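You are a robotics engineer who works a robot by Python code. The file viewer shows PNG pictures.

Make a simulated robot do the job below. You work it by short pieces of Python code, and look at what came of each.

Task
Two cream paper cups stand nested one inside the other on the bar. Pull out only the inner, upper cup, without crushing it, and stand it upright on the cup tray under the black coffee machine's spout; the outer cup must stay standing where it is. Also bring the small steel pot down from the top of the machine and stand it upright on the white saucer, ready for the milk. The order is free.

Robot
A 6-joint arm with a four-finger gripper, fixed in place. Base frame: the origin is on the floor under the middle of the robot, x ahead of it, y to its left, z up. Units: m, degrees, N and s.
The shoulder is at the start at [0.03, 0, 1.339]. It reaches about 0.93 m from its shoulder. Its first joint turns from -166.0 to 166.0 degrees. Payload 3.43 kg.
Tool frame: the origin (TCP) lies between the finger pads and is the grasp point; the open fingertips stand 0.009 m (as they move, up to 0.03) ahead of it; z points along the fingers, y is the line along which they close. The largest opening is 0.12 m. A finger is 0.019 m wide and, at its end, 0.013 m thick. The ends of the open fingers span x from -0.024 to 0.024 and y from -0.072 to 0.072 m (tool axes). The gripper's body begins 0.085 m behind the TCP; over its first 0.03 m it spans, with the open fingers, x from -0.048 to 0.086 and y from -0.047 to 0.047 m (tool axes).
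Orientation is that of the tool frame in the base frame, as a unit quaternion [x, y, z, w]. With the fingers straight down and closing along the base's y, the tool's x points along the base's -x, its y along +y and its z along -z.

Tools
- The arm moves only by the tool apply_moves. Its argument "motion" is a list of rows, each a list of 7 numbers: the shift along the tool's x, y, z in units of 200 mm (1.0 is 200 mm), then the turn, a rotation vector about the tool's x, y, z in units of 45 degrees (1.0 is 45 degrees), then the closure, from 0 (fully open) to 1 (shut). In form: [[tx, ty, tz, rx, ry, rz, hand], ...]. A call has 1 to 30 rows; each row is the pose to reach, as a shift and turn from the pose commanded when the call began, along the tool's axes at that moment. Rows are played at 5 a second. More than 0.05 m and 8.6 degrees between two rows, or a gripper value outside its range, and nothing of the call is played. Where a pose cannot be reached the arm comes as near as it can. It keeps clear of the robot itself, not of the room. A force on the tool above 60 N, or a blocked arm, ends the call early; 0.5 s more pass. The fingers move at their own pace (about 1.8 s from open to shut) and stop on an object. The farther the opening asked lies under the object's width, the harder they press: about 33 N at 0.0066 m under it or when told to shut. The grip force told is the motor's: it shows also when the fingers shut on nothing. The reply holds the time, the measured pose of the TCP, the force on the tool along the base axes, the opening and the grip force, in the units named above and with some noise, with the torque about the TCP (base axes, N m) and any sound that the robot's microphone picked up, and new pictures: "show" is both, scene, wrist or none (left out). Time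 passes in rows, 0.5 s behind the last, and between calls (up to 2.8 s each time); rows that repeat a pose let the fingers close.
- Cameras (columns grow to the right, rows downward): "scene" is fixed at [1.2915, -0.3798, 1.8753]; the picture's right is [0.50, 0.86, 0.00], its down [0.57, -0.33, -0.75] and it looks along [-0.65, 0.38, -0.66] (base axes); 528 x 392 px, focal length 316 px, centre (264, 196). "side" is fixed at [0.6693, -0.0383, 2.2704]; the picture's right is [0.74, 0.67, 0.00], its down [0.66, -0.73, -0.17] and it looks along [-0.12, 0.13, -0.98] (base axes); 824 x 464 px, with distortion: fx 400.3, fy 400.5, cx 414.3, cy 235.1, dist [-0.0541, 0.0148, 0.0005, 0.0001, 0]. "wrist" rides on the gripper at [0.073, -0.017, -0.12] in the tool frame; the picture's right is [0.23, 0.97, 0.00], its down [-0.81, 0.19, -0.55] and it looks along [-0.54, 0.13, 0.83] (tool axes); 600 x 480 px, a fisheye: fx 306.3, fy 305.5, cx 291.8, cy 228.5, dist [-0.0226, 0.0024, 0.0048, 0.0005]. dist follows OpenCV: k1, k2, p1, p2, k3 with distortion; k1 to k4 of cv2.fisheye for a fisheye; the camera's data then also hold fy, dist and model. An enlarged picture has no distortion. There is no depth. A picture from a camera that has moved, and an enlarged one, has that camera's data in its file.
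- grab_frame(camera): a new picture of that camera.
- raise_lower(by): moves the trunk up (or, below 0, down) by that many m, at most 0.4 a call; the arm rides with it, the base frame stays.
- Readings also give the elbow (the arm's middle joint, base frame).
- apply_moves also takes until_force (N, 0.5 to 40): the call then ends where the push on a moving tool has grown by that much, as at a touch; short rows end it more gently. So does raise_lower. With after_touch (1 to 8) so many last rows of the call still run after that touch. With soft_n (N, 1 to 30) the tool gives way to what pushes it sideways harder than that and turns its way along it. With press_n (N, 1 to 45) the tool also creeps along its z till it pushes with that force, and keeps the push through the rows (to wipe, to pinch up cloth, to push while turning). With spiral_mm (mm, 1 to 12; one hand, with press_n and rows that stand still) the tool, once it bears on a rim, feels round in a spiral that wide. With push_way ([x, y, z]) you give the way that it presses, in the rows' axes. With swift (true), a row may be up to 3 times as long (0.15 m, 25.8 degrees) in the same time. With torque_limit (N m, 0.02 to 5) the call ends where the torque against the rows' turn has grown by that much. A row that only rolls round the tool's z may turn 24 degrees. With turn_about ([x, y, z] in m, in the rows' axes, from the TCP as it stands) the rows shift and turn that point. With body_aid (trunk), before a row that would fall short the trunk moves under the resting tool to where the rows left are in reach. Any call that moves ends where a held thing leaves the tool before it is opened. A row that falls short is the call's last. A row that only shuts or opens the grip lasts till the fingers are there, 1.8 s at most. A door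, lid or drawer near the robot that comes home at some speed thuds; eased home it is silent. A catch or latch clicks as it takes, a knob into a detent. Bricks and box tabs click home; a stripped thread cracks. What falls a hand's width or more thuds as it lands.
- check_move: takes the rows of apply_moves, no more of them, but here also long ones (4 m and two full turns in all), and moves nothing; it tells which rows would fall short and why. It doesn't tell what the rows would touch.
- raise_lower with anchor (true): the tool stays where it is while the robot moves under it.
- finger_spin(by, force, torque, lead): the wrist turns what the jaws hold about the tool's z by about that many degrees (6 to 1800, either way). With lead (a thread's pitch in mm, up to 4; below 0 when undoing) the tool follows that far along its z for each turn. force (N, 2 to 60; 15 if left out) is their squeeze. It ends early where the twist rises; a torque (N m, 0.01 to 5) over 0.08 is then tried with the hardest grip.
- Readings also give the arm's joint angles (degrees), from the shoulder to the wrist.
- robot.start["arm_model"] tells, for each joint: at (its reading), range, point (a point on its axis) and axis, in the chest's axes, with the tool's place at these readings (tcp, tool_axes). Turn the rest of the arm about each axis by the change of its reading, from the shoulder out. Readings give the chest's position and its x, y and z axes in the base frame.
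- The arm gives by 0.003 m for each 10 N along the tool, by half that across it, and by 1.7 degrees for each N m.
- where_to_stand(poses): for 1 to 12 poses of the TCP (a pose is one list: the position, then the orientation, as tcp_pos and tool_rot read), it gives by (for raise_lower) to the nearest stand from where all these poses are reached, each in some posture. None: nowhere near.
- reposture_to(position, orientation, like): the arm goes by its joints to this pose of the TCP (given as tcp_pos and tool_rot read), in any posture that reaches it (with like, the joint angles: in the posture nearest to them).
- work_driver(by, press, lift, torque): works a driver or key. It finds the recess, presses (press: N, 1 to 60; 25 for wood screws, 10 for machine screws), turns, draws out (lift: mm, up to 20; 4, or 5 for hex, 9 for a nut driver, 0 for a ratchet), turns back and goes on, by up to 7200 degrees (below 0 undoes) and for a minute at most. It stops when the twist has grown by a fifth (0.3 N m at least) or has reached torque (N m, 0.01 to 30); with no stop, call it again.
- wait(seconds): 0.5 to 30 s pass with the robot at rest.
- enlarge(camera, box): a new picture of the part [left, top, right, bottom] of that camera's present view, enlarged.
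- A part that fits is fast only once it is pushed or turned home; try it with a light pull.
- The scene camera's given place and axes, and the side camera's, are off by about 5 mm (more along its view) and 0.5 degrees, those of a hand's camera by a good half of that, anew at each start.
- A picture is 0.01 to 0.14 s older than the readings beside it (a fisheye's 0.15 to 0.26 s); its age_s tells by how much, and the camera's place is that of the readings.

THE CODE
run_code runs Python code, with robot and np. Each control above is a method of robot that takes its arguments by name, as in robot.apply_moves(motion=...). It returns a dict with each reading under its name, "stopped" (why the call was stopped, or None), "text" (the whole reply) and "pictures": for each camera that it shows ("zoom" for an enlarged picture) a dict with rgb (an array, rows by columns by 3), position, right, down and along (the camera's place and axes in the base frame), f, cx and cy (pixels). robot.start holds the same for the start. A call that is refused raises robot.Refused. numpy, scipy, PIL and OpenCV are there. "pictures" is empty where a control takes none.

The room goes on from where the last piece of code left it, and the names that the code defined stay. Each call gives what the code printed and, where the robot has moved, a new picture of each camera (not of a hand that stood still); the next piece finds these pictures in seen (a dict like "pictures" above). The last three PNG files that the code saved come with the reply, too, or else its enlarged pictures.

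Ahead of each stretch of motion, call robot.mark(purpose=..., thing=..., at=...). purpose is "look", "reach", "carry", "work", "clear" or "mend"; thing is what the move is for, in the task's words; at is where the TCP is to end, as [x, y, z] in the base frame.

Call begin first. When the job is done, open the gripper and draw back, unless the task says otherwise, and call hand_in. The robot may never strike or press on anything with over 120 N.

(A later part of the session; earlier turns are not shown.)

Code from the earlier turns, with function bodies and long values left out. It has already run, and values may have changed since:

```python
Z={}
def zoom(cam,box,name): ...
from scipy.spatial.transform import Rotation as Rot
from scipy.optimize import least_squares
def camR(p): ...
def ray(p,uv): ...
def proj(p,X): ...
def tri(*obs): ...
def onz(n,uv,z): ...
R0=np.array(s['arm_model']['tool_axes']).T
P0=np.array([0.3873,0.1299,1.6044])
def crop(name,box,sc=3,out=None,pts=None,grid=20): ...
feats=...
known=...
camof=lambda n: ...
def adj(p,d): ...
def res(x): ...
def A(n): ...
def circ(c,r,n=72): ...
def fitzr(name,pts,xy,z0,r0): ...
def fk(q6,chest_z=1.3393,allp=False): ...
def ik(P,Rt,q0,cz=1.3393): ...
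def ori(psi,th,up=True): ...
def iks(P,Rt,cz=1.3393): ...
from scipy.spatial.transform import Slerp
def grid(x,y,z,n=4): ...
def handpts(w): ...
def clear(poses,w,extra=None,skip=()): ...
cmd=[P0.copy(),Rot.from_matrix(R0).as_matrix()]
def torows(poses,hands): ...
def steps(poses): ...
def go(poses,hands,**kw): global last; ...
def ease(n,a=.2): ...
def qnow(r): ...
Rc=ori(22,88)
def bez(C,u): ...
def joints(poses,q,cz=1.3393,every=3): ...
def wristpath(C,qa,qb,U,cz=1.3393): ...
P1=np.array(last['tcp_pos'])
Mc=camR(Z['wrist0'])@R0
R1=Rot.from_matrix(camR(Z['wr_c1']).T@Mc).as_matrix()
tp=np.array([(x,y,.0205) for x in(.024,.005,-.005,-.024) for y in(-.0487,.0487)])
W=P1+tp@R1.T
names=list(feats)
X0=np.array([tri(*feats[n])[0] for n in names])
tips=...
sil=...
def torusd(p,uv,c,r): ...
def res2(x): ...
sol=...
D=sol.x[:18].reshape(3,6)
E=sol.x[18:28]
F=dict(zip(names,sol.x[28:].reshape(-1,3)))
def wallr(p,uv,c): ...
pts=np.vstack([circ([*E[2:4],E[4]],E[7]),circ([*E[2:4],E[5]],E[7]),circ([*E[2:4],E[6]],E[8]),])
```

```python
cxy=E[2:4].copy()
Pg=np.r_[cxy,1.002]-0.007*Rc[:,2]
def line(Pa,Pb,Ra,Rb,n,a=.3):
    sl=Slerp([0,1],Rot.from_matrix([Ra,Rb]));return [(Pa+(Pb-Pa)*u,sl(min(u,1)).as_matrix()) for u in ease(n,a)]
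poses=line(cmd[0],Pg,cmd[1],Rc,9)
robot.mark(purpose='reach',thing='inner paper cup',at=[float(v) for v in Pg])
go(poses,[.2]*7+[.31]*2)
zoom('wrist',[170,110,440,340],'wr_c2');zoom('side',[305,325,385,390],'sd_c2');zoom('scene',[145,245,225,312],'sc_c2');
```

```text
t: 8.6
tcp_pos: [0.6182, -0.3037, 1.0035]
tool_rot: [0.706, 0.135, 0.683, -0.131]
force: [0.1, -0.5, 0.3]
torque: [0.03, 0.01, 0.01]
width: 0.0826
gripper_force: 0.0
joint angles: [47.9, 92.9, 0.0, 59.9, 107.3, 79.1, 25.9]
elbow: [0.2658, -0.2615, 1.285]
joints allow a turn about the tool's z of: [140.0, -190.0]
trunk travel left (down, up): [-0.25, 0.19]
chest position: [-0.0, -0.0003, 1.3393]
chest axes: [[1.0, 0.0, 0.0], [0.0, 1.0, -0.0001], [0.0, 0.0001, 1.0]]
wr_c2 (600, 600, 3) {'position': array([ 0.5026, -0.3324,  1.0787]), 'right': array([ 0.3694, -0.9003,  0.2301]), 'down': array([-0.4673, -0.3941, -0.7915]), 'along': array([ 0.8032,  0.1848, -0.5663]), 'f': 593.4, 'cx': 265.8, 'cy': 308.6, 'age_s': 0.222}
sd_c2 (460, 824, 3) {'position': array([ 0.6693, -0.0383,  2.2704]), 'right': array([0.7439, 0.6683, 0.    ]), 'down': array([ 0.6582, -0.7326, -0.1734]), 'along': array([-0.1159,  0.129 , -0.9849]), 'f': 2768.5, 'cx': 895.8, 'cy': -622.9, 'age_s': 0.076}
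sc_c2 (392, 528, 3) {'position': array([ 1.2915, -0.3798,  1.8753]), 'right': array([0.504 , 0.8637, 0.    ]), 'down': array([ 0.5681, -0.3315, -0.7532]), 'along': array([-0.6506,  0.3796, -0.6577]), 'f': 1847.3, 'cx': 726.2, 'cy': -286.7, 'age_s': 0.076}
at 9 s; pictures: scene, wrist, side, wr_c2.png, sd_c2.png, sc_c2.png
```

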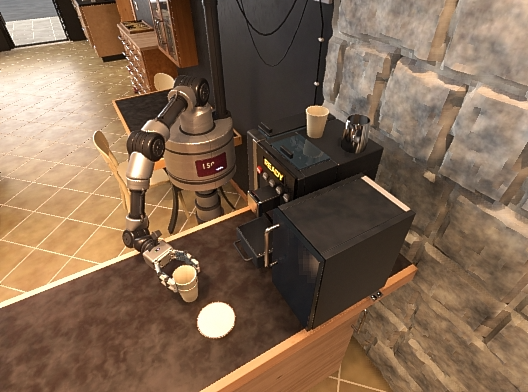

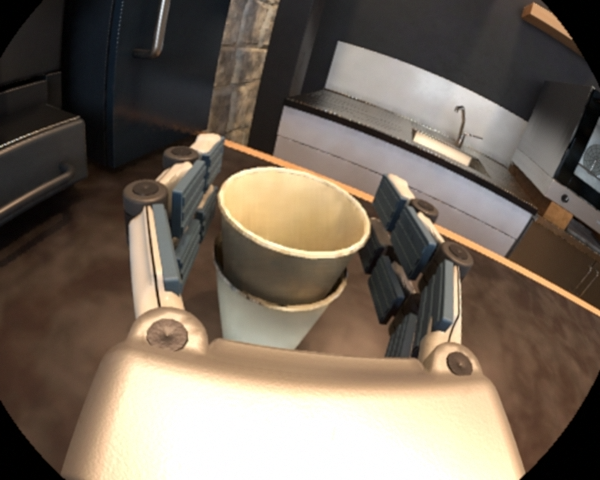

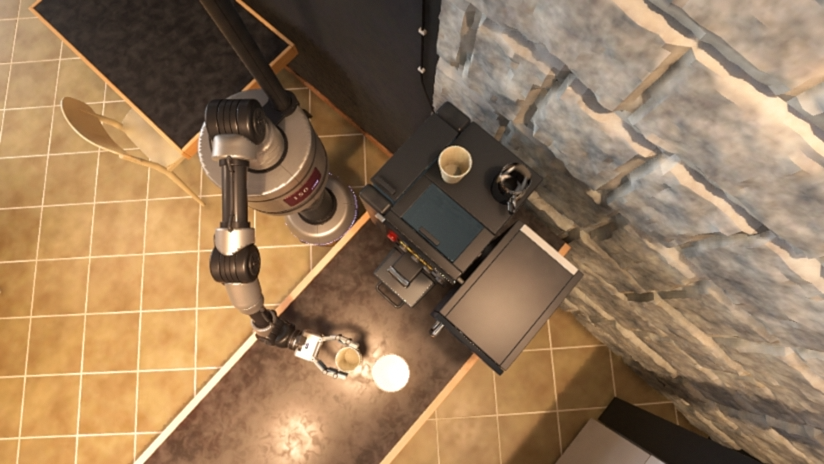

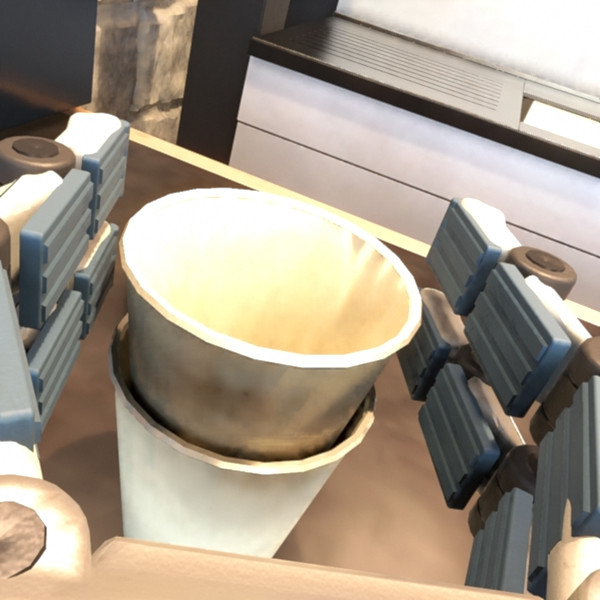

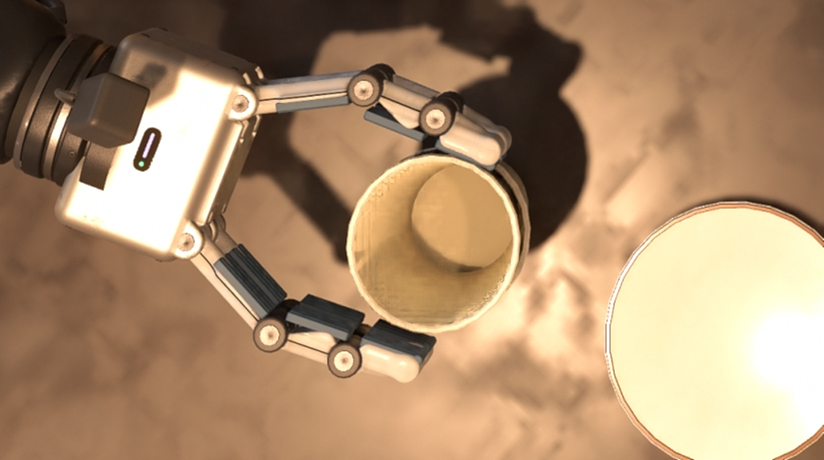

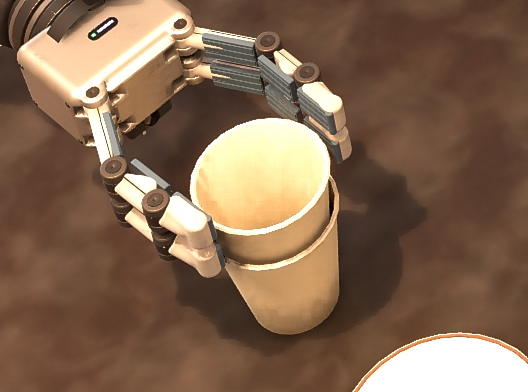

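```python
def rimres(p,uvs,c,z,rr,b=.0013):
    r=[]
    for uv in uvs:
        o,d=ray(p,uv);Xp=onz(p,uv,z);v=Xp[:2]-c;dr=np.linalg.norm(v)-rr;n=np.r_[v/np.linalg.norm(v),0]
        m=np.cross(np.cross([0,0,1],n),d);m/=np.linalg.norm(m);r.append((dr*abs(m@n)-b)*1000)
    return r
u1=[u for c,u in sil[0] if c=='wr_c1'];u2=[(119.5,250),(215,187.5),(422,310),(320,368),(180,326),(350,222)]
o1=[u for c,u in sil[1] if c=='wr_c1'];o2=[(107,360),(270,474),(376,405),(160,438)]
o=least_squares(lambda x:rimres(A('wr_c1'),u1,x[:2],x[2],x[3])+rimres(A('wr_c2'),u2,x[:2],x[2],x[3])+rimres(A('wr_c1'),o1,x[:2],x[4],x[3])+rimres(A('wr_c2'),o2,x[:2],x[4],x[3]),[*cxy,1.002,.037,.968])
print(o.x,o.fun.round(2))
camoff=R0.T@(Z['wrist0']['position']-P0)
def toolof(p):
    Rt=Rot.from_matrix(camR(p).T@Mc).as_matrix();return p['position']-Rt@camoff,Rt
P2,R2=toolof(Z['wr_c2']);print(P2,cmd[0],'rim in tool',R2.T@(o.x[:3]-P2))
crop('wr_c2',(50,150,500,500),2,'a.png',proj(A('wr_c2'),np.vstack([circ(o.x[:3],o.x[3]),circ([*o.x[:2],o.x[4]],o.x[3])])),50);
```

```text
[ 0.6313 -0.2995  0.9996  0.0386  0.9642] [-0.3  -0.31 -0.08 -0.18  0.13  0.03  0.1   0.15 -0.03  0.08 -0.14  0.02 -0.03  0.13 -0.15  0.13  0.31  0.17 -0.02 -0.16]
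[ 0.6185 -0.3076  1.0016] [ 0.6172 -0.3047  1.0022] rim in tool [-0.0015 -0.0027  0.0149]
at 9 s; pictures: a.png
```

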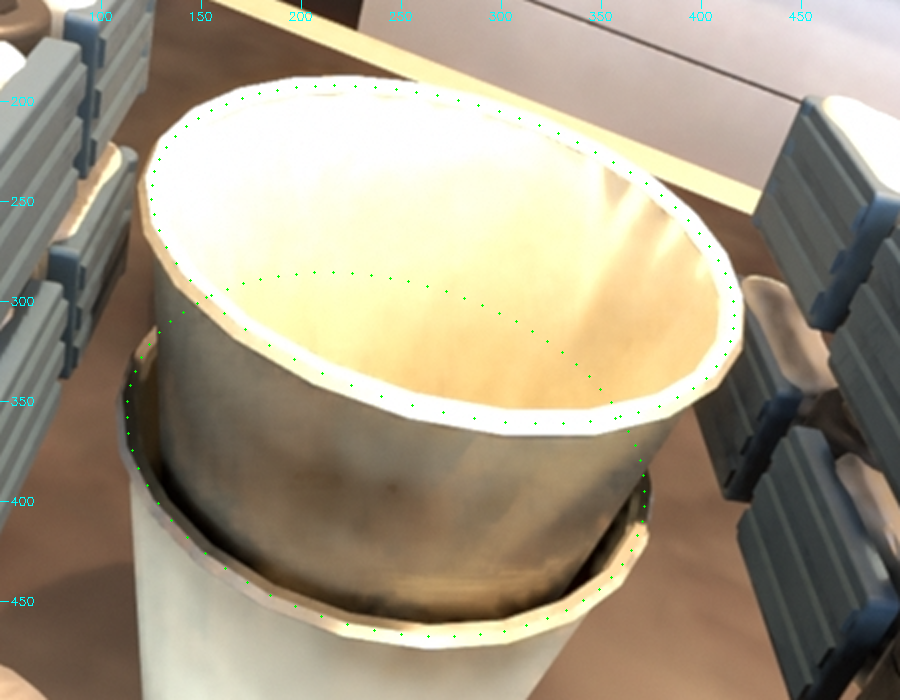

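```python
cl_of=lambda w:1-w/.12
here=lambda:(cmd[0].copy(),cmd[1].copy())
robot.mark(purpose='reach',thing='inner paper cup',at=[float(v) for v in Pg])
h=cl_of(.0756);r=go([here()],h)
if r['gripper_force']<0.8:
    h=cl_of(.0722);r=go([here()],h)
zoom('wrist',[170,110,440,340],'wr_c3');zoom('scene',[145,245,225,312],'sc_c3');
```

```text
t: 9.1
tcp_pos: [0.6183, -0.3037, 1.0035]
tool_rot: [0.706, 0.137, 0.682, -0.132]
force: [-0.4, 0.4, 0.2]
mean force: [-0.22, -0.24, 0.05]
torque: [-0.02, 0.03, 0.02]
width: 0.0752
gripper_force: 0.0
joint angles: [47.9, 92.9, 0.0, 59.9, 107.3, 79.1, 25.9]
elbow: [0.2658, -0.2615, 1.285]
joints allow a turn about the tool's z of: [140.0, -190.0]
trunk travel left (down, up): [-0.25, 0.19]
chest position: [-0.0, -0.0004, 1.3393]
chest axes: [[1.0, 0.0, 0.0], [0.0, 1.0, 0.0], [0.0, 0.0, 1.0]]
t: 9.9
tcp_pos: [0.6181, -0.3035, 1.0035]
tool_rot: [0.706, 0.136, 0.682, -0.131]
force: [-0.9, -0.5, 0.1]
mean force: [0.01, 0.12, -0.24]
torque: [-0.02, -0.01, -0.03]
width: 0.0722
gripper_force: 0.0
joint angles: [47.9, 92.9, 0.0, 60.0, 107.3, 79.1, 25.8]
elbow: [0.2658, -0.2615, 1.285]
joints allow a turn about the tool's z of: [140.0, -190.0]
trunk travel left (down, up): [-0.25, 0.19]
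chest position: [-0.0, -0.0004, 1.3393]
chest axes: [[1.0, 0.0, 0.0], [0.0, 1.0, 0.0], [0.0, 0.0, 1.0]]
wr_c3 (600, 600, 3) {'position': array([ 0.5025, -0.3323,  1.0787]), 'right': array([ 0.3695, -0.9003,  0.2303]), 'down': array([-0.4673, -0.3942, -0.7914]), 'along': array([ 0.8032,  0.1848, -0.5663]), 'f': 593.4, 'cx': 265.8, 'cy': 308.6, 'age_s': 0.234}
sc_c3 (392, 528, 3) {'position': array([ 1.2915, -0.3798,  1.8753]), 'right': array([0.504 , 0.8637, 0.    ]), 'down': array([ 0.5681, -0.3315, -0.7532]), 'along': array([-0.6506,  0.3796, -0.6577]), 'f': 1847.3, 'cx': 726.2, 'cy': -286.7, 'age_s': 0.088}
at 10 s; pictures: scene, wrist, side, wr_c3.png, sc_c3.png
```

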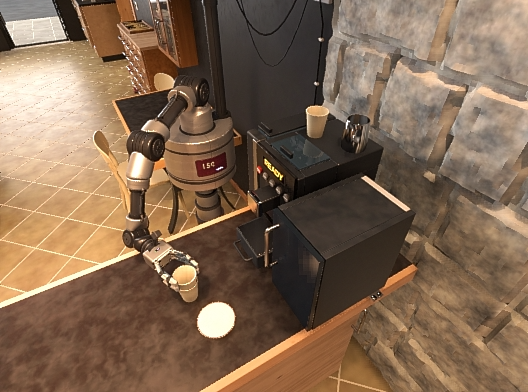

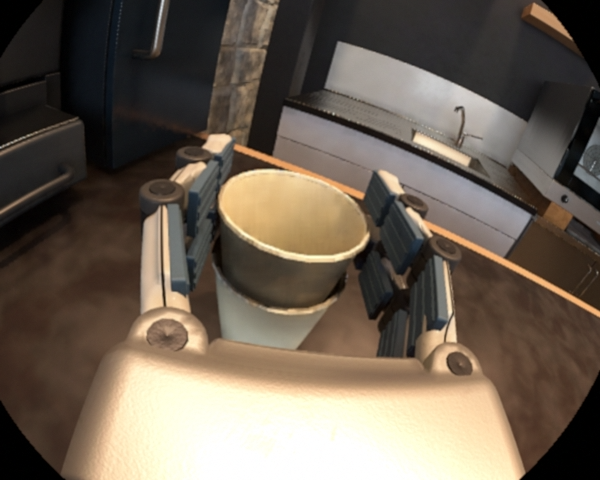

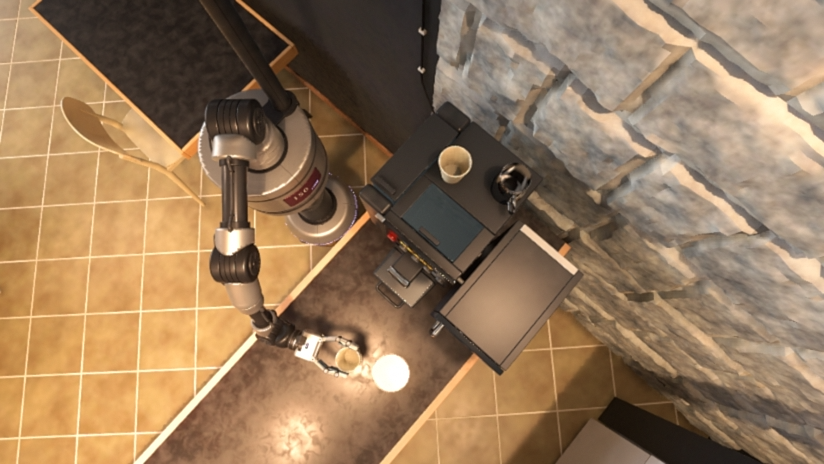

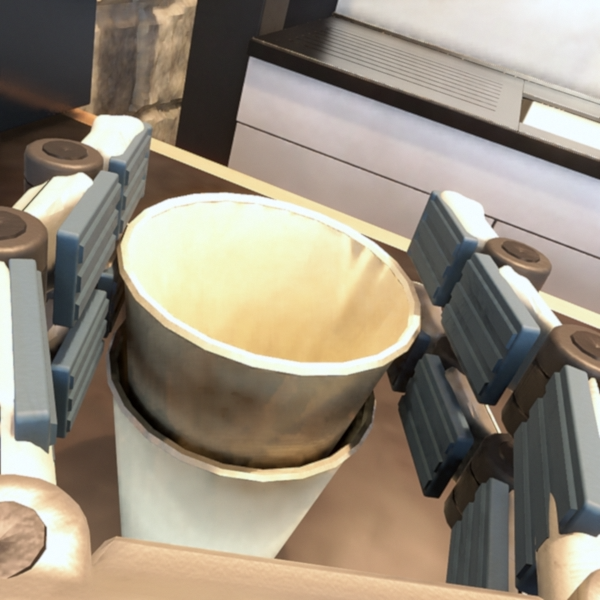

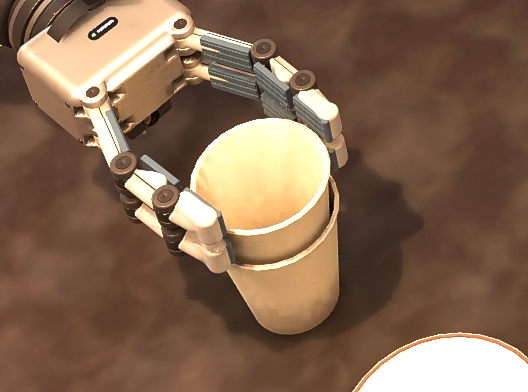

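```python
u3=[(117.5,256),(215,192),(420.5,317),(320,376),(180,335),(350,228)];o3=[(106,366),(270,482),(375,412)]
o=least_squares(lambda x:rimres(A('wr_c1'),u1,x[:2],x[2],x[3])+rimres(A('wr_c3'),u3,x[:2],x[2],x[3])+rimres(A('wr_c1'),o1,x[:2],x[4],x[3])+rimres(A('wr_c3'),o3,x[:2],x[4],x[3]),[*cxy,1.002,.037,.968])
print(o.x,o.fun.round(2))
zoom('wrist',[180,170,250,270],'wr_l');zoom('wrist',[335,200,405,290],'wr_r');zoom('side',[320,335,375,385],'sd_c3');
```

```text
[ 0.6254 -0.3012  1.0014  0.0373  0.967 ] [-0.37 -0.15  0.42 -0.19  0.    0.25  0.25  0.14 -0.59  0.05 -0.03 -0.38 -0.09  0.63 -0.11  0.05  0.21  0.1  -0.35]
wr_l (600, 600, 3) {'position': array([ 0.5025, -0.3323,  1.0787]), 'right': array([ 0.3695, -0.9003,  0.2303]), 'down': array([-0.4673, -0.3942, -0.7914]), 'along': array([ 0.8032,  0.1848, -0.5663]), 'f': 1723.9, 'cx': 753.5, 'cy': 351.8, 'age_s': 0.234}
wr_r (600, 600, 3) {'position': array([ 0.5025, -0.3323,  1.0787]), 'right': array([ 0.3695, -0.9003,  0.2303]), 'down': array([-0.4673, -0.3942, -0.7914]), 'along': array([ 0.8032,  0.1848, -0.5663]), 'f': 1915.8, 'cx': -214.6, 'cy': 188.1, 'age_s': 0.234}
sd_c3 (460, 824, 3) {'position': array([ 0.6693, -0.0383,  2.2704]), 'right': array([0.7439, 0.6683, 0.    ]), 'down': array([ 0.6582, -0.7326, -0.1734]), 'along': array([-0.1159,  0.129 , -0.9849]), 'f': 3603.6, 'cx': 1018.3, 'cy': -901.9, 'age_s': 0.088}
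at 10 s; pictures: wr_l.png, wr_r.png, sd_c3.png
```

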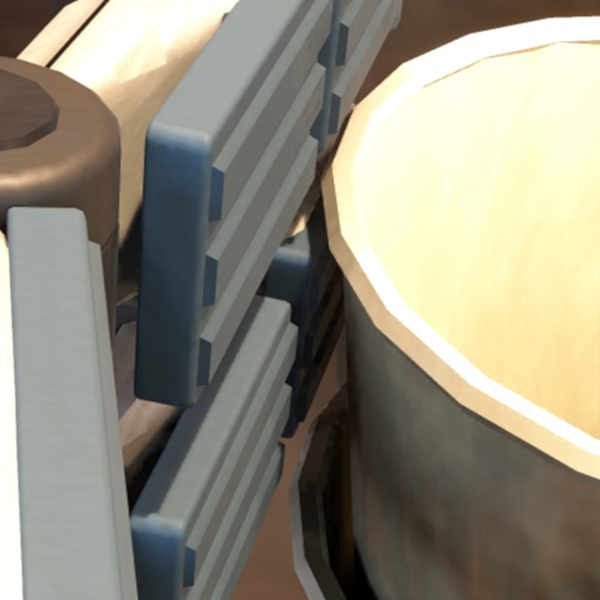

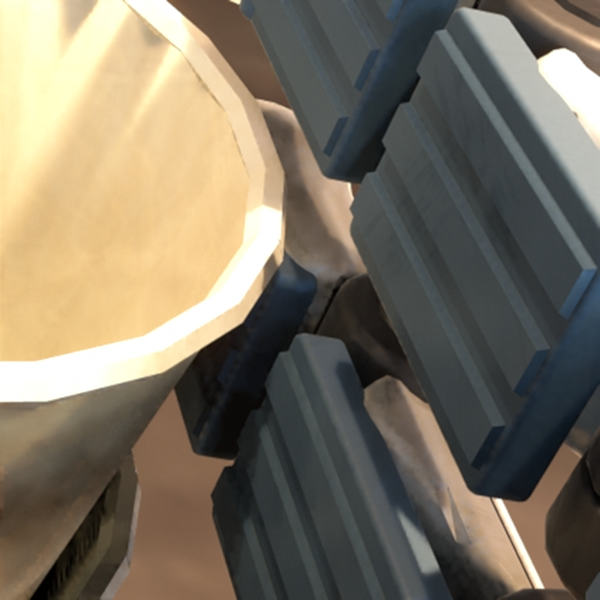

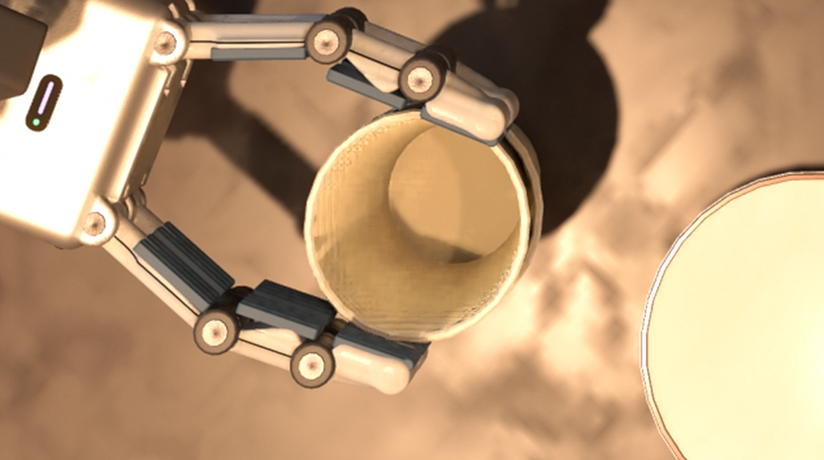

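```python
h=cl_of(.0707);r=go([here(),here()],[cl_of(.0753),h])
```

```text
t: 10.7
tcp_pos: [0.6181, -0.3035, 1.0034]
tool_rot: [0.706, 0.136, 0.682, -0.131]
force: [1.0, 0.0, 0.4]
mean force: [0.0, -0.14, 0.27]
torque: [-0.01, -0.03, -0.01]
width: 0.0703
gripper_force: 0.0
joint angles: [47.9, 92.9, 0.0, 60.0, 107.4, 79.1, 25.8]
elbow: [0.2658, -0.2615, 1.285]
joints allow a turn about the tool's z of: [140.0, -190.0]
trunk travel left (down, up): [-0.25, 0.19]
chest position: [-0.0, -0.0004, 1.3393]
chest axes: [[1.0, 0.0, 0.0], [0.0, 1.0, 0.0], [0.0, 0.0, 1.0]]
at 11 s; pictures: scene, wrist, side
```

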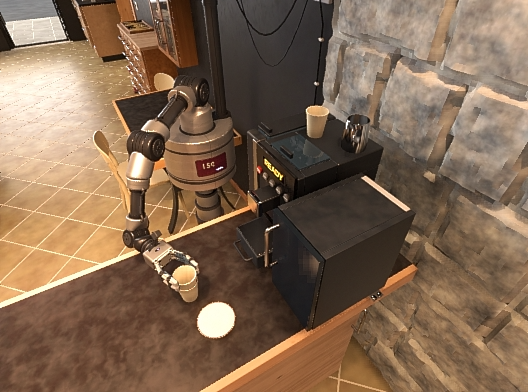

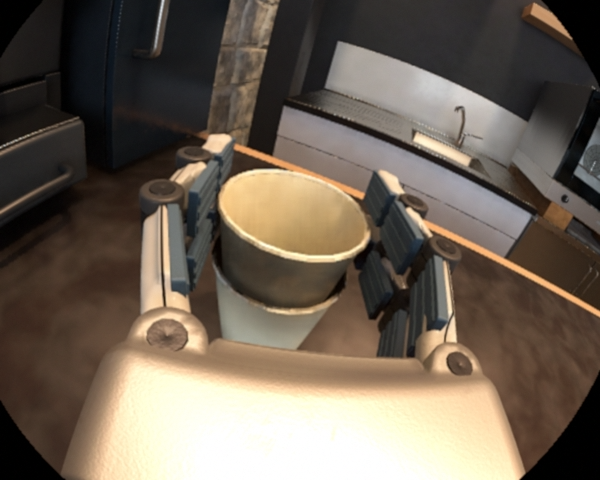

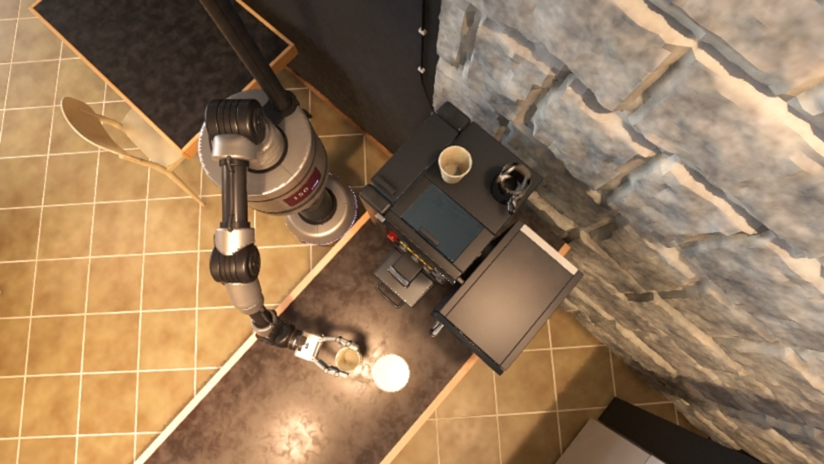

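```python
zoom('wrist',[180,170,250,270],'wr_l4');zoom('wrist',[335,200,405,290],'wr_r4');zoom('wrist',[170,110,440,340],'wr_c4');
```

```text
wr_l4 (600, 600, 3) {'position': array([ 0.5025, -0.3322,  1.0786]), 'right': array([ 0.3695, -0.9003,  0.2302]), 'down': array([-0.4674, -0.3941, -0.7914]), 'along': array([ 0.8032,  0.1848, -0.5664]), 'f': 1723.9, 'cx': 753.5, 'cy': 351.8, 'age_s': 0.232}
wr_r4 (600, 600, 3) {'position': array([ 0.5025, -0.3322,  1.0786]), 'right': array([ 0.3695, -0.9003,  0.2302]), 'down': array([-0.4674, -0.3941, -0.7914]), 'along': array([ 0.8032,  0.1848, -0.5664]), 'f': 1915.8, 'cx': -214.6, 'cy': 188.1, 'age_s': 0.232}
wr_c4 (600, 600, 3) {'position': array([ 0.5025, -0.3322,  1.0786]), 'right': array([ 0.3695, -0.9003,  0.2302]), 'down': array([-0.4674, -0.3941, -0.7914]), 'along': array([ 0.8032,  0.1848, -0.5664]), 'f': 593.4, 'cx': 265.8, 'cy': 308.6, 'age_s': 0.232}
at 11 s; pictures: wr_l4.png, wr_r4.png, wr_c4.png
```

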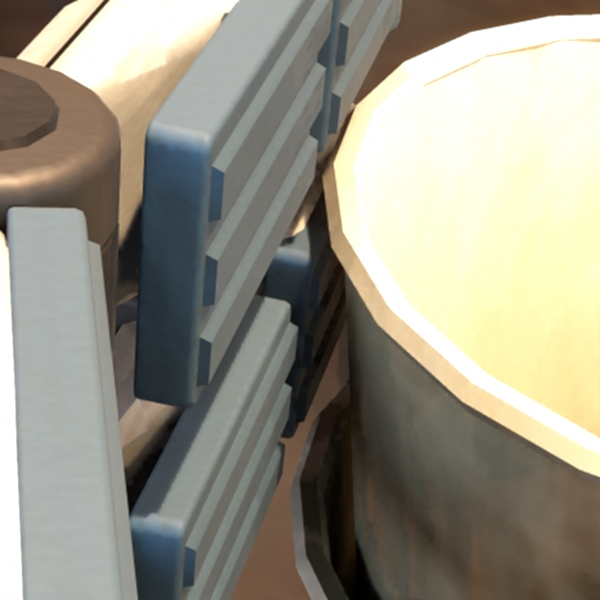

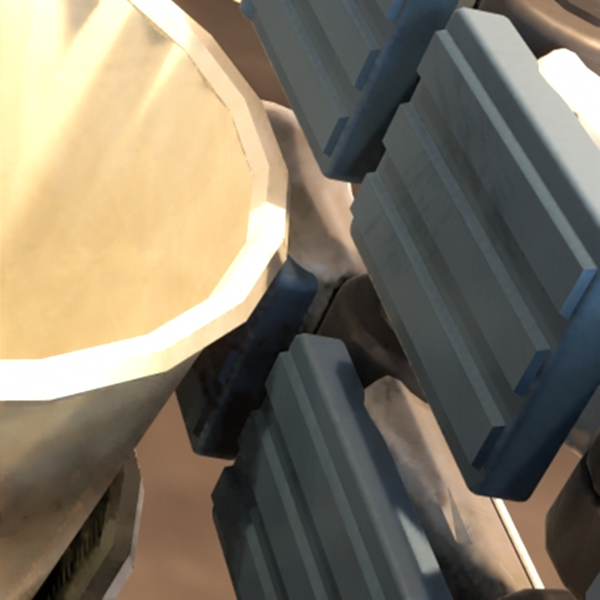

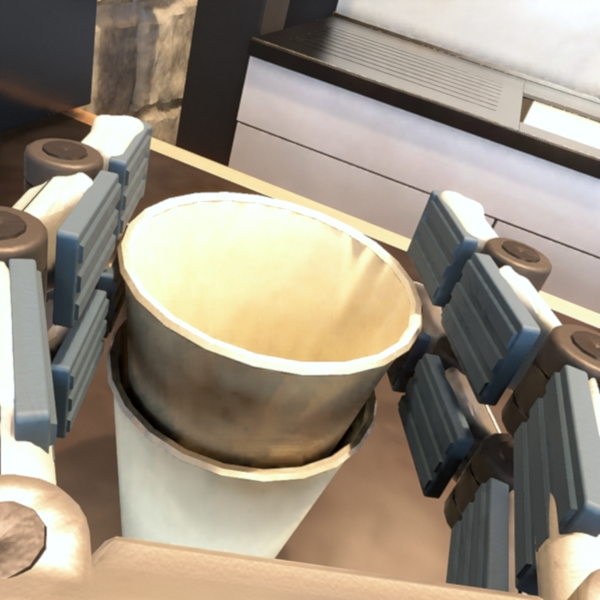

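```python
r=robot.wait(seconds=0.5);print(r['text'])
zoom('wrist',[180,170,250,270],'wr_l5');zoom('wrist',[335,200,405,290],'wr_r5');zoom('side',[320,335,375,385],'sd_c5');
```

```text
t: 11.2
tcp_pos: [0.6181, -0.3035, 1.0034]
tool_rot: [0.706, 0.136, 0.682, -0.131]
force: [-0.4, -0.1, -0.3]
mean force: [0.11, -0.2, -0.34]
torque: [0.0, 0.01, 0.01]
width: 0.0703
gripper_force: 0.0
joint angles: [47.9, 92.9, 0.0, 60.0, 107.4, 79.1, 25.8]
elbow: [0.2658, -0.2615, 1.285]
trunk travel left (down, up): [-0.25, 0.19]
chest position: [-0.0, -0.0004, 1.3393]
chest axes: [[1.0, 0.0, 0.0], [0.0, 1.0, 0.0], [0.0, 0.0, 1.0]]
wr_l5 (600, 600, 3) {'position': array([ 0.5025, -0.3322,  1.0786]), 'right': array([ 0.3695, -0.9003,  0.2302]), 'down': array([-0.4674, -0.3941, -0.7914]), 'along': array([ 0.8032,  0.1848, -0.5664]), 'f': 1723.9, 'cx': 753.5, 'cy': 351.8, 'age_s': 0.207}
wr_r5 (600, 600, 3) {'position': array([ 0.5025, -0.3322,  1.0786]), 'right': array([ 0.3695, -0.9003,  0.2302]), 'down': array([-0.4674, -0.3941, -0.7914]), 'along': array([ 0.8032,  0.1848, -0.5664]), 'f': 1915.8, 'cx': -214.6, 'cy': 188.1, 'age_s': 0.207}
sd_c5 (460, 824, 3) {'position': array([ 0.6693, -0.0383,  2.2704]), 'right': array([0.7439, 0.6683, 0.    ]), 'down': array([ 0.6582, -0.7326, -0.1734]), 'along': array([-0.1159,  0.129 , -0.9849]), 'f': 3603.6, 'cx': 1018.3, 'cy': -901.9, 'age_s': 0.061}
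at 11 s; pictures: scene, wrist, side, wr_l5.png, wr_r5.png, sd_c5.png
```

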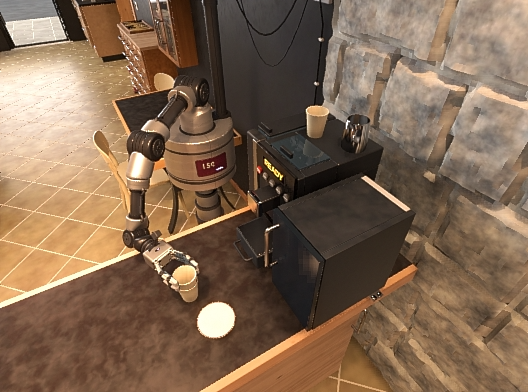

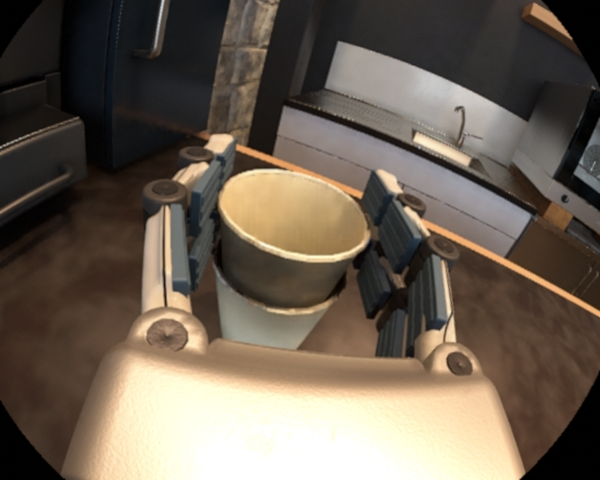

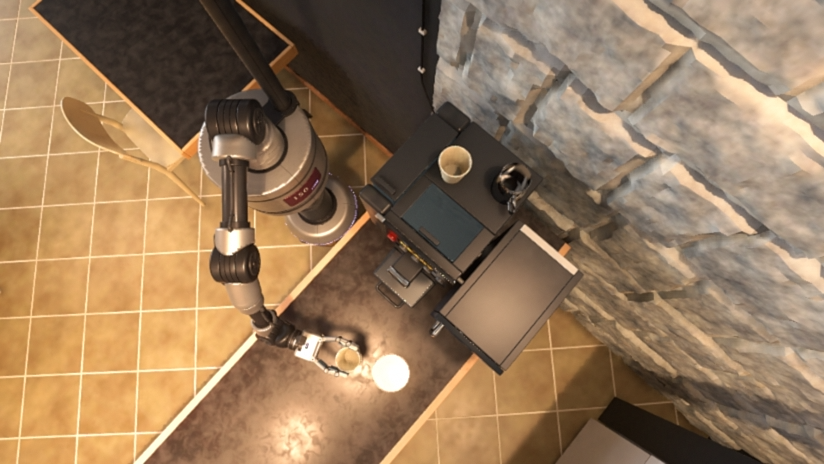

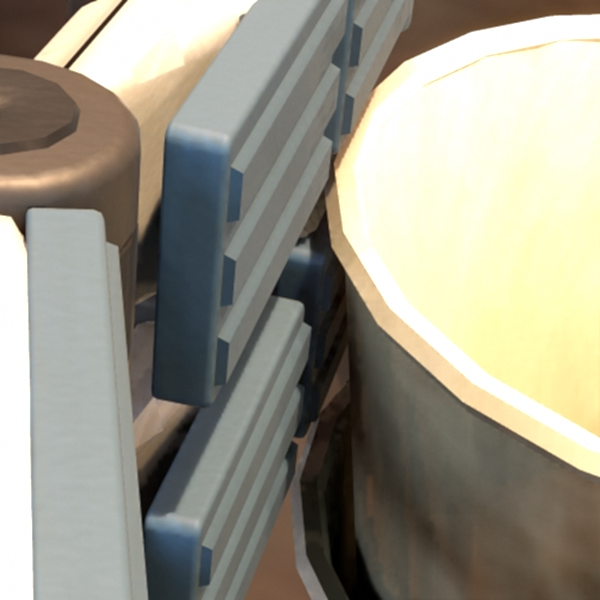

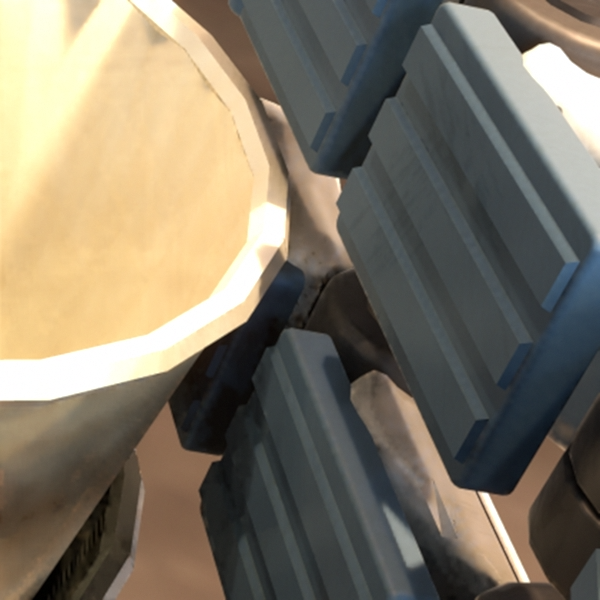

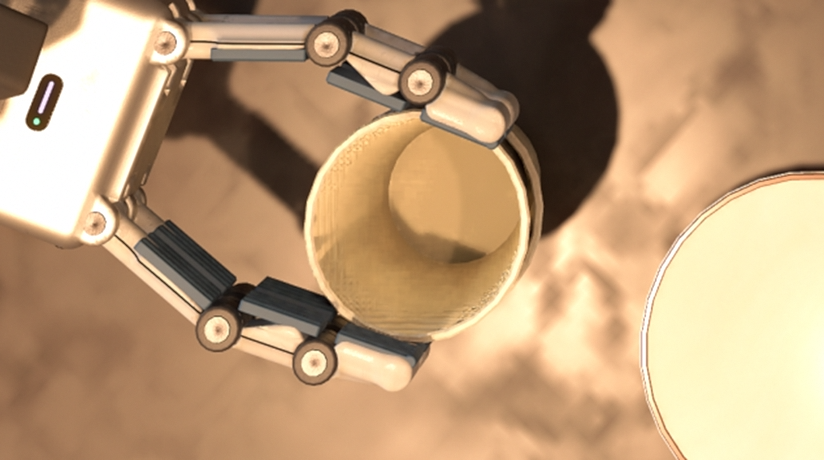

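```python
P5=np.array(r['tcp_pos']);R5=toolof(Z['wr_l5'])[1]
def ontoolx(n,uv,x):
    o,d=ray(A(n),uv);o=R5.T@(o-P5);d=R5.T@d;return o+d*(x-o[0])/d[0]
print('L mid upper top rear',ontoolx('wr_l5',(229,133),.024),'bot',ontoolx('wr_l5',(214,402),.005),'lower top rear',ontoolx('wr_l5',(200,520),-.005),'front',ontoolx('wr_l5',(305,303),-.005),'distal',ontoolx('wr_l5',(322,249),-.005))
print('L rib',ontoolx('wr_l5',(243,176),.0218),ontoolx('wr_l5',(212,552),-.0072))
print('R mid upper top front',ontoolx('wr_r5',(440,3),.024),'bot rear',ontoolx('wr_r5',(453,487),.005),'lower top front',ontoolx('wr_r5',(284,329),-.005),'distal bot rear',ontoolx('wr_r5',(313,172),.005),ontoolx('wr_r5',(183,449),-.024))
print('R rib',ontoolx('wr_r5',(564,262),.0218))
print('rim',[ontoolx('wr_l5',(328,190),x) for x in(0,-.002)],[ontoolx('wr_r5',(288,190),x) for x in(0,-.002)])
crop('sd_c5',(290,50,560,400),3,'a.png');zoom('scene',[150,250,215,305],'sc_c5');crop('sc_c5',(130,60,430,330),4,'sc_c5.png');
```

```text
L mid upper top rear [ 0.024  -0.0366 -0.0407] bot [ 0.005  -0.0367 -0.0391] lower top rear [-0.005  -0.0371 -0.0383] front [-0.005  -0.0361 -0.0122] distal [-0.005  -0.0365 -0.0042]
L rib [ 0.0218 -0.0356 -0.0411] [-0.0072 -0.0362 -0.0386]
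R mid upper top front [ 0.024   0.034  -0.0161] bot rear [ 0.005   0.036  -0.0399] lower top front [-0.005   0.0359 -0.0125] distal bot rear [ 0.005   0.0355 -0.0067] [-0.024   0.0365 -0.0044]
R rib [ 0.0218  0.0344 -0.0408]
rim [array([ 0.    , -0.0367, -0.0035]), array([-0.002 , -0.0372, -0.0001])] [array([ 0.    ,  0.0368, -0.0012]), array([-0.002 ,  0.0385,  0.0022])]
sc_c5 (392, 528, 3) {'position': array([ 1.2915, -0.3798,  1.8753]), 'right': array([0.504 , 0.8637, 0.    ]), 'down': array([ 0.5681, -0.3315, -0.7532]), 'along': array([-0.6506,  0.3796, -0.6577]), 'f': 2250.3, 'cx': 844.9, 'cy': -384.9, 'age_s': 0.061}
at 11 s; pictures: a.png, sc_c5.png
```

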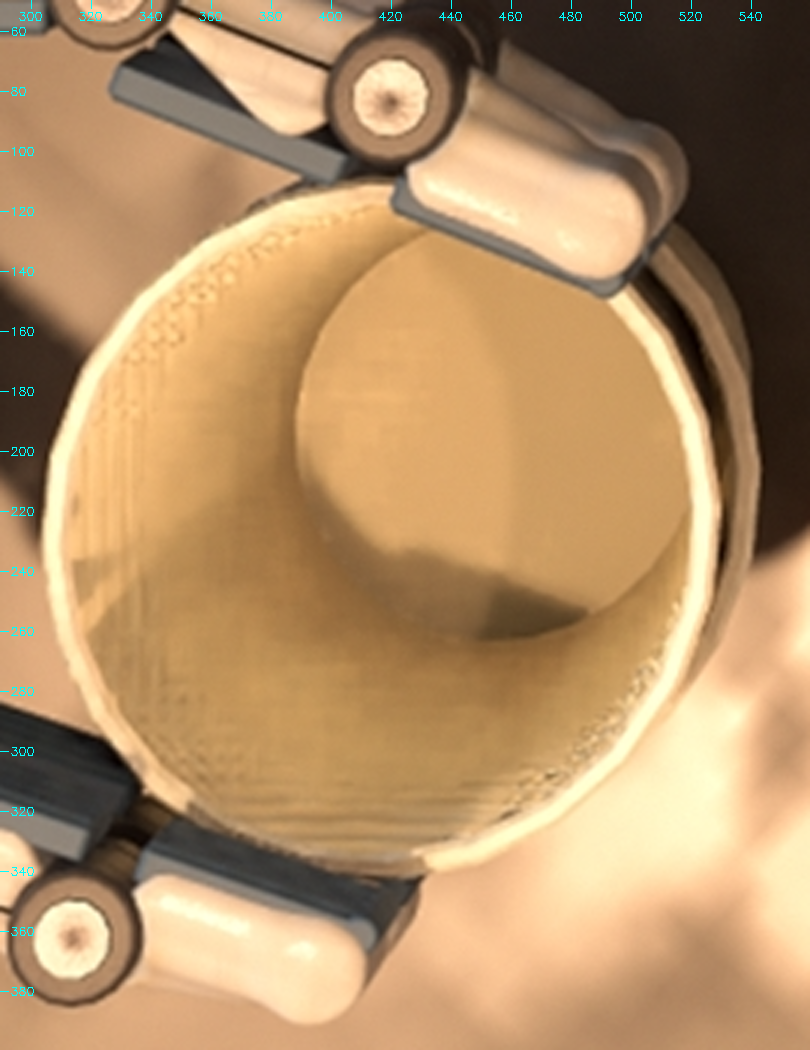

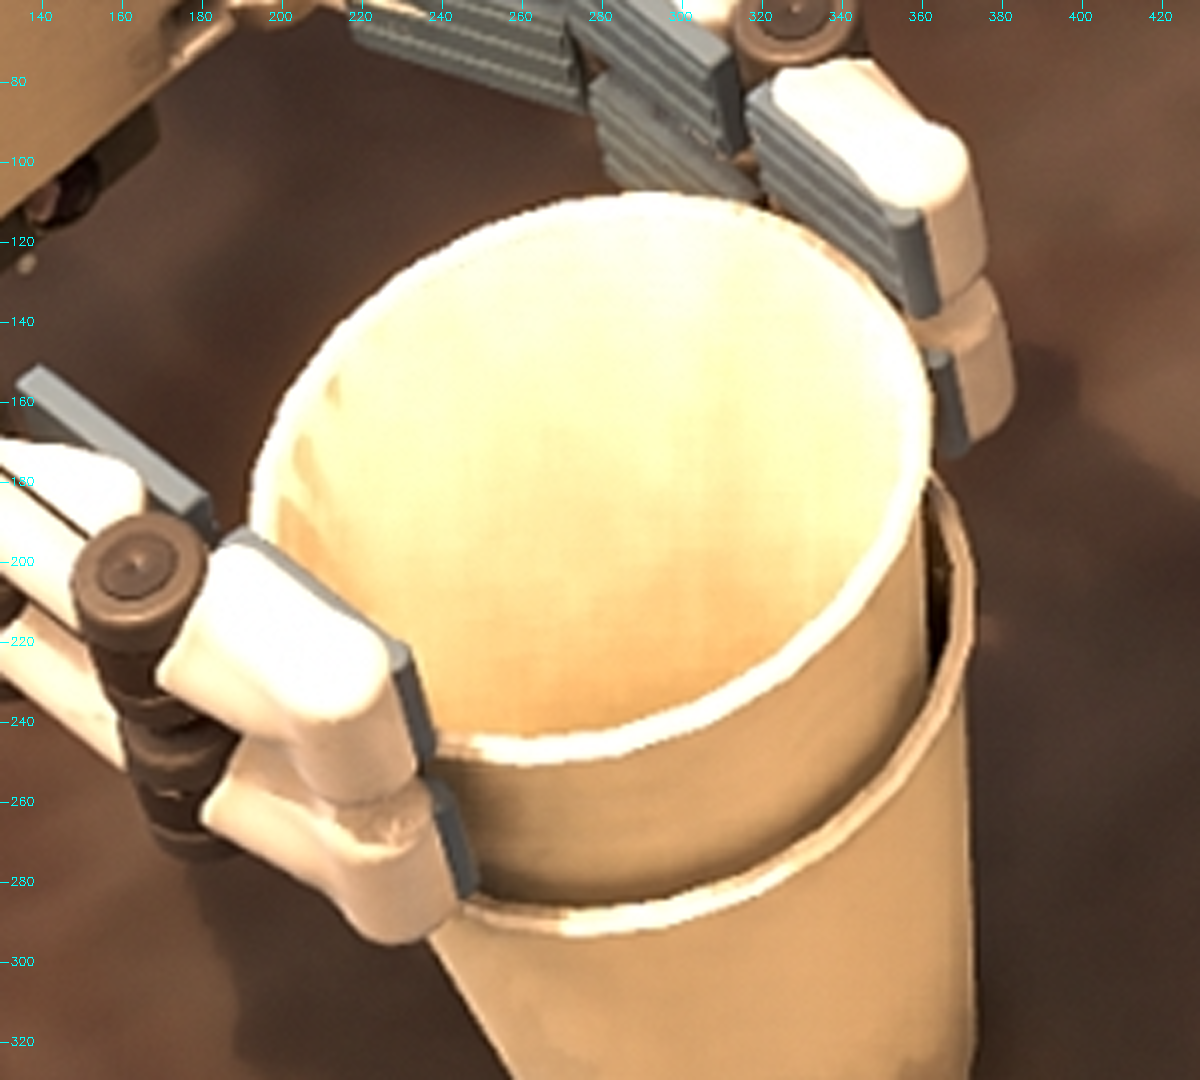

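```python
h=cl_of(.0692);r=go([here(),here()],[cl_of(.0738),h])
```

```text
t: 12.0
tcp_pos: [0.6181, -0.3035, 1.0034]
tool_rot: [0.706, 0.136, 0.682, -0.131]
force: [0.2, 0.4, 0.3]
mean force: [-0.34, -0.17, 0.06]
torque: [-0.01, 0.0, -0.02]
width: 0.0694
gripper_force: 0.1
joint angles: [47.9, 92.9, 0.0, 60.0, 107.4, 79.1, 25.8]
elbow: [0.2658, -0.2615, 1.285]
joints allow a turn about the tool's z of: [140.0, -190.0]
trunk travel left (down, up): [-0.25, 0.19]
chest position: [-0.0, -0.0004, 1.3393]
chest axes: [[1.0, 0.0, 0.0], [0.0, 1.0, 0.0], [0.0, 0.0, 1.0]]
at 12 s; pictures: scene, wrist, side
```

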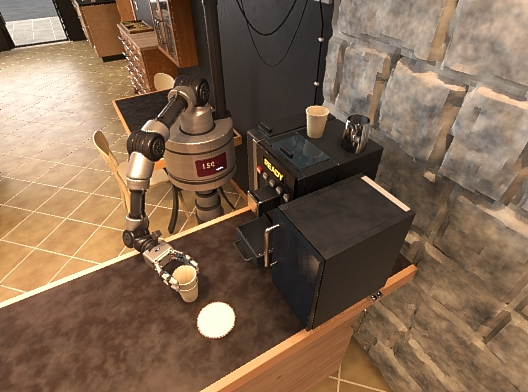

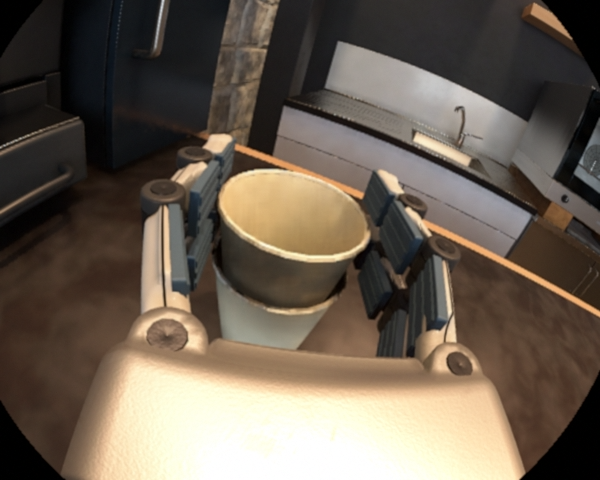

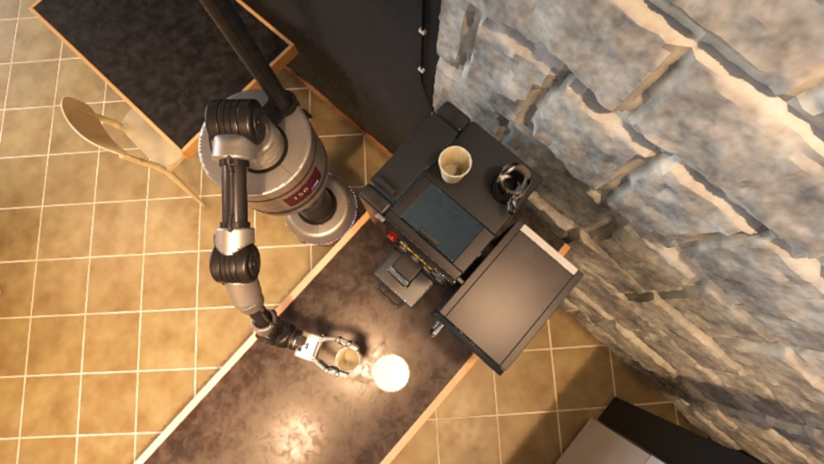

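```python
r=robot.wait(seconds=0.5);print(r['width'],r['gripper_force'],r['mean force'],r['tcp_pos'])
zoom('wrist',[180,170,250,270],'wr_l6');zoom('wrist',[335,200,405,290],'wr_r6');
```

```text
0.0694 0.1 [0.03, -0.06, -0.22] [0.6181, -0.3035, 1.0034]
wr_l6 (600, 600, 3) {'position': array([ 0.5025, -0.3322,  1.0786]), 'right': array([ 0.3695, -0.9003,  0.2302]), 'down': array([-0.4674, -0.3941, -0.7914]), 'along': array([ 0.8032,  0.1848, -0.5664]), 'f': 1723.9, 'cx': 753.5, 'cy': 351.8, 'age_s': 0.212}
wr_r6 (600, 600, 3) {'position': array([ 0.5025, -0.3322,  1.0786]), 'right': array([ 0.3695, -0.9003,  0.2302]), 'down': array([-0.4674, -0.3941, -0.7914]), 'along': array([ 0.8032,  0.1848, -0.5664]), 'f': 1915.8, 'cx': -214.6, 'cy': 188.1, 'age_s': 0.212}
at 13 s; pictures: scene, wrist, side, wr_l6.png, wr_r6.png
```

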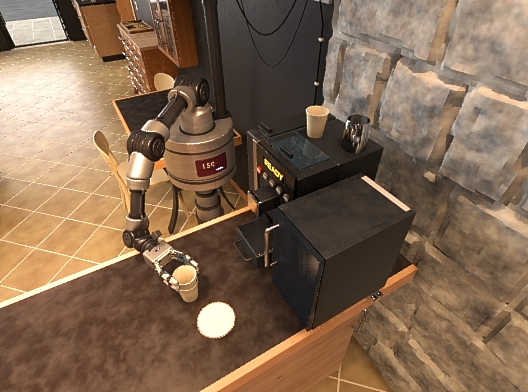

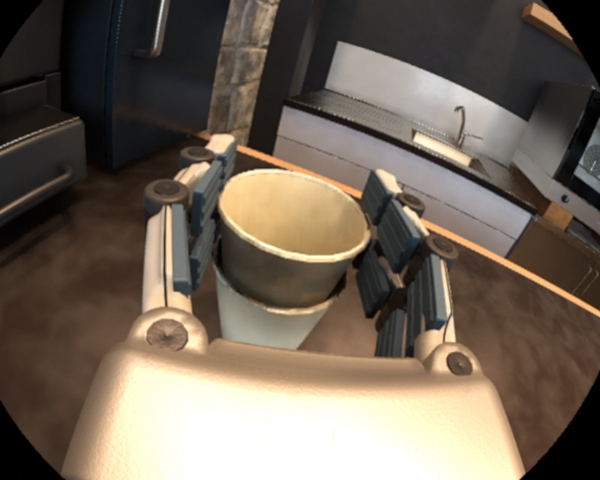

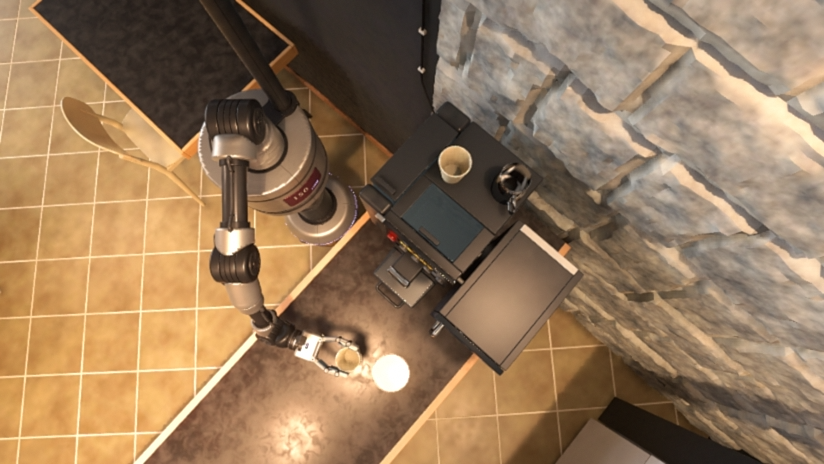

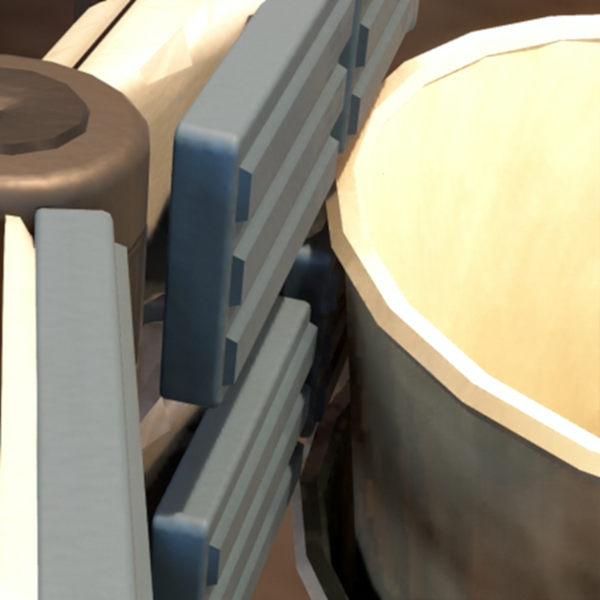

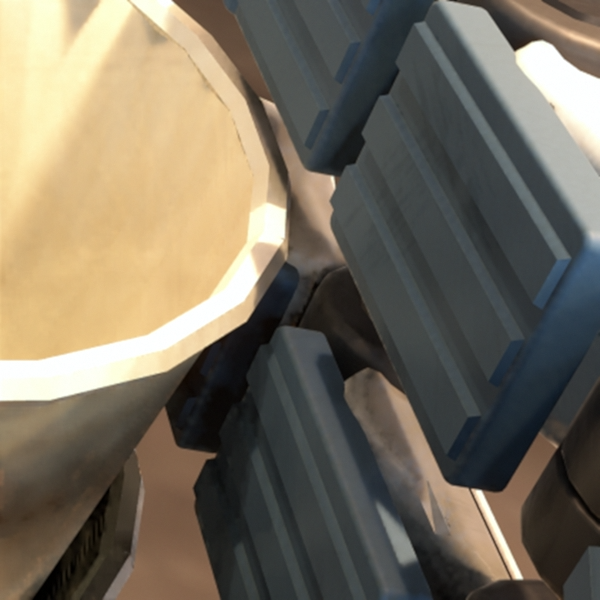

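```python
h=cl_of(.0676);r=go([here(),here()],[cl_of(.0723),h])
```

```text
t: 13.6
tcp_pos: [0.6181, -0.3035, 1.0034]
tool_rot: [0.706, 0.135, 0.683, -0.13]
force: [0.2, 0.3, -0.5]
mean force: [-0.05, -0.07, 0.08]
torque: [0.01, 0.02, 0.0]
width: 0.0673
gripper_force: 0.0
joint angles: [47.9, 92.9, 0.0, 60.0, 107.4, 79.1, 25.8]
elbow: [0.2658, -0.2615, 1.285]
joints allow a turn about the tool's z of: [140.0, -190.0]
trunk travel left (down, up): [-0.25, 0.19]
chest position: [-0.0, -0.0004, 1.3393]
chest axes: [[1.0, 0.0, 0.0], [0.0, 1.0, 0.0], [0.0, 0.0, 1.0]]
at 14 s; pictures: scene, wrist, side
```

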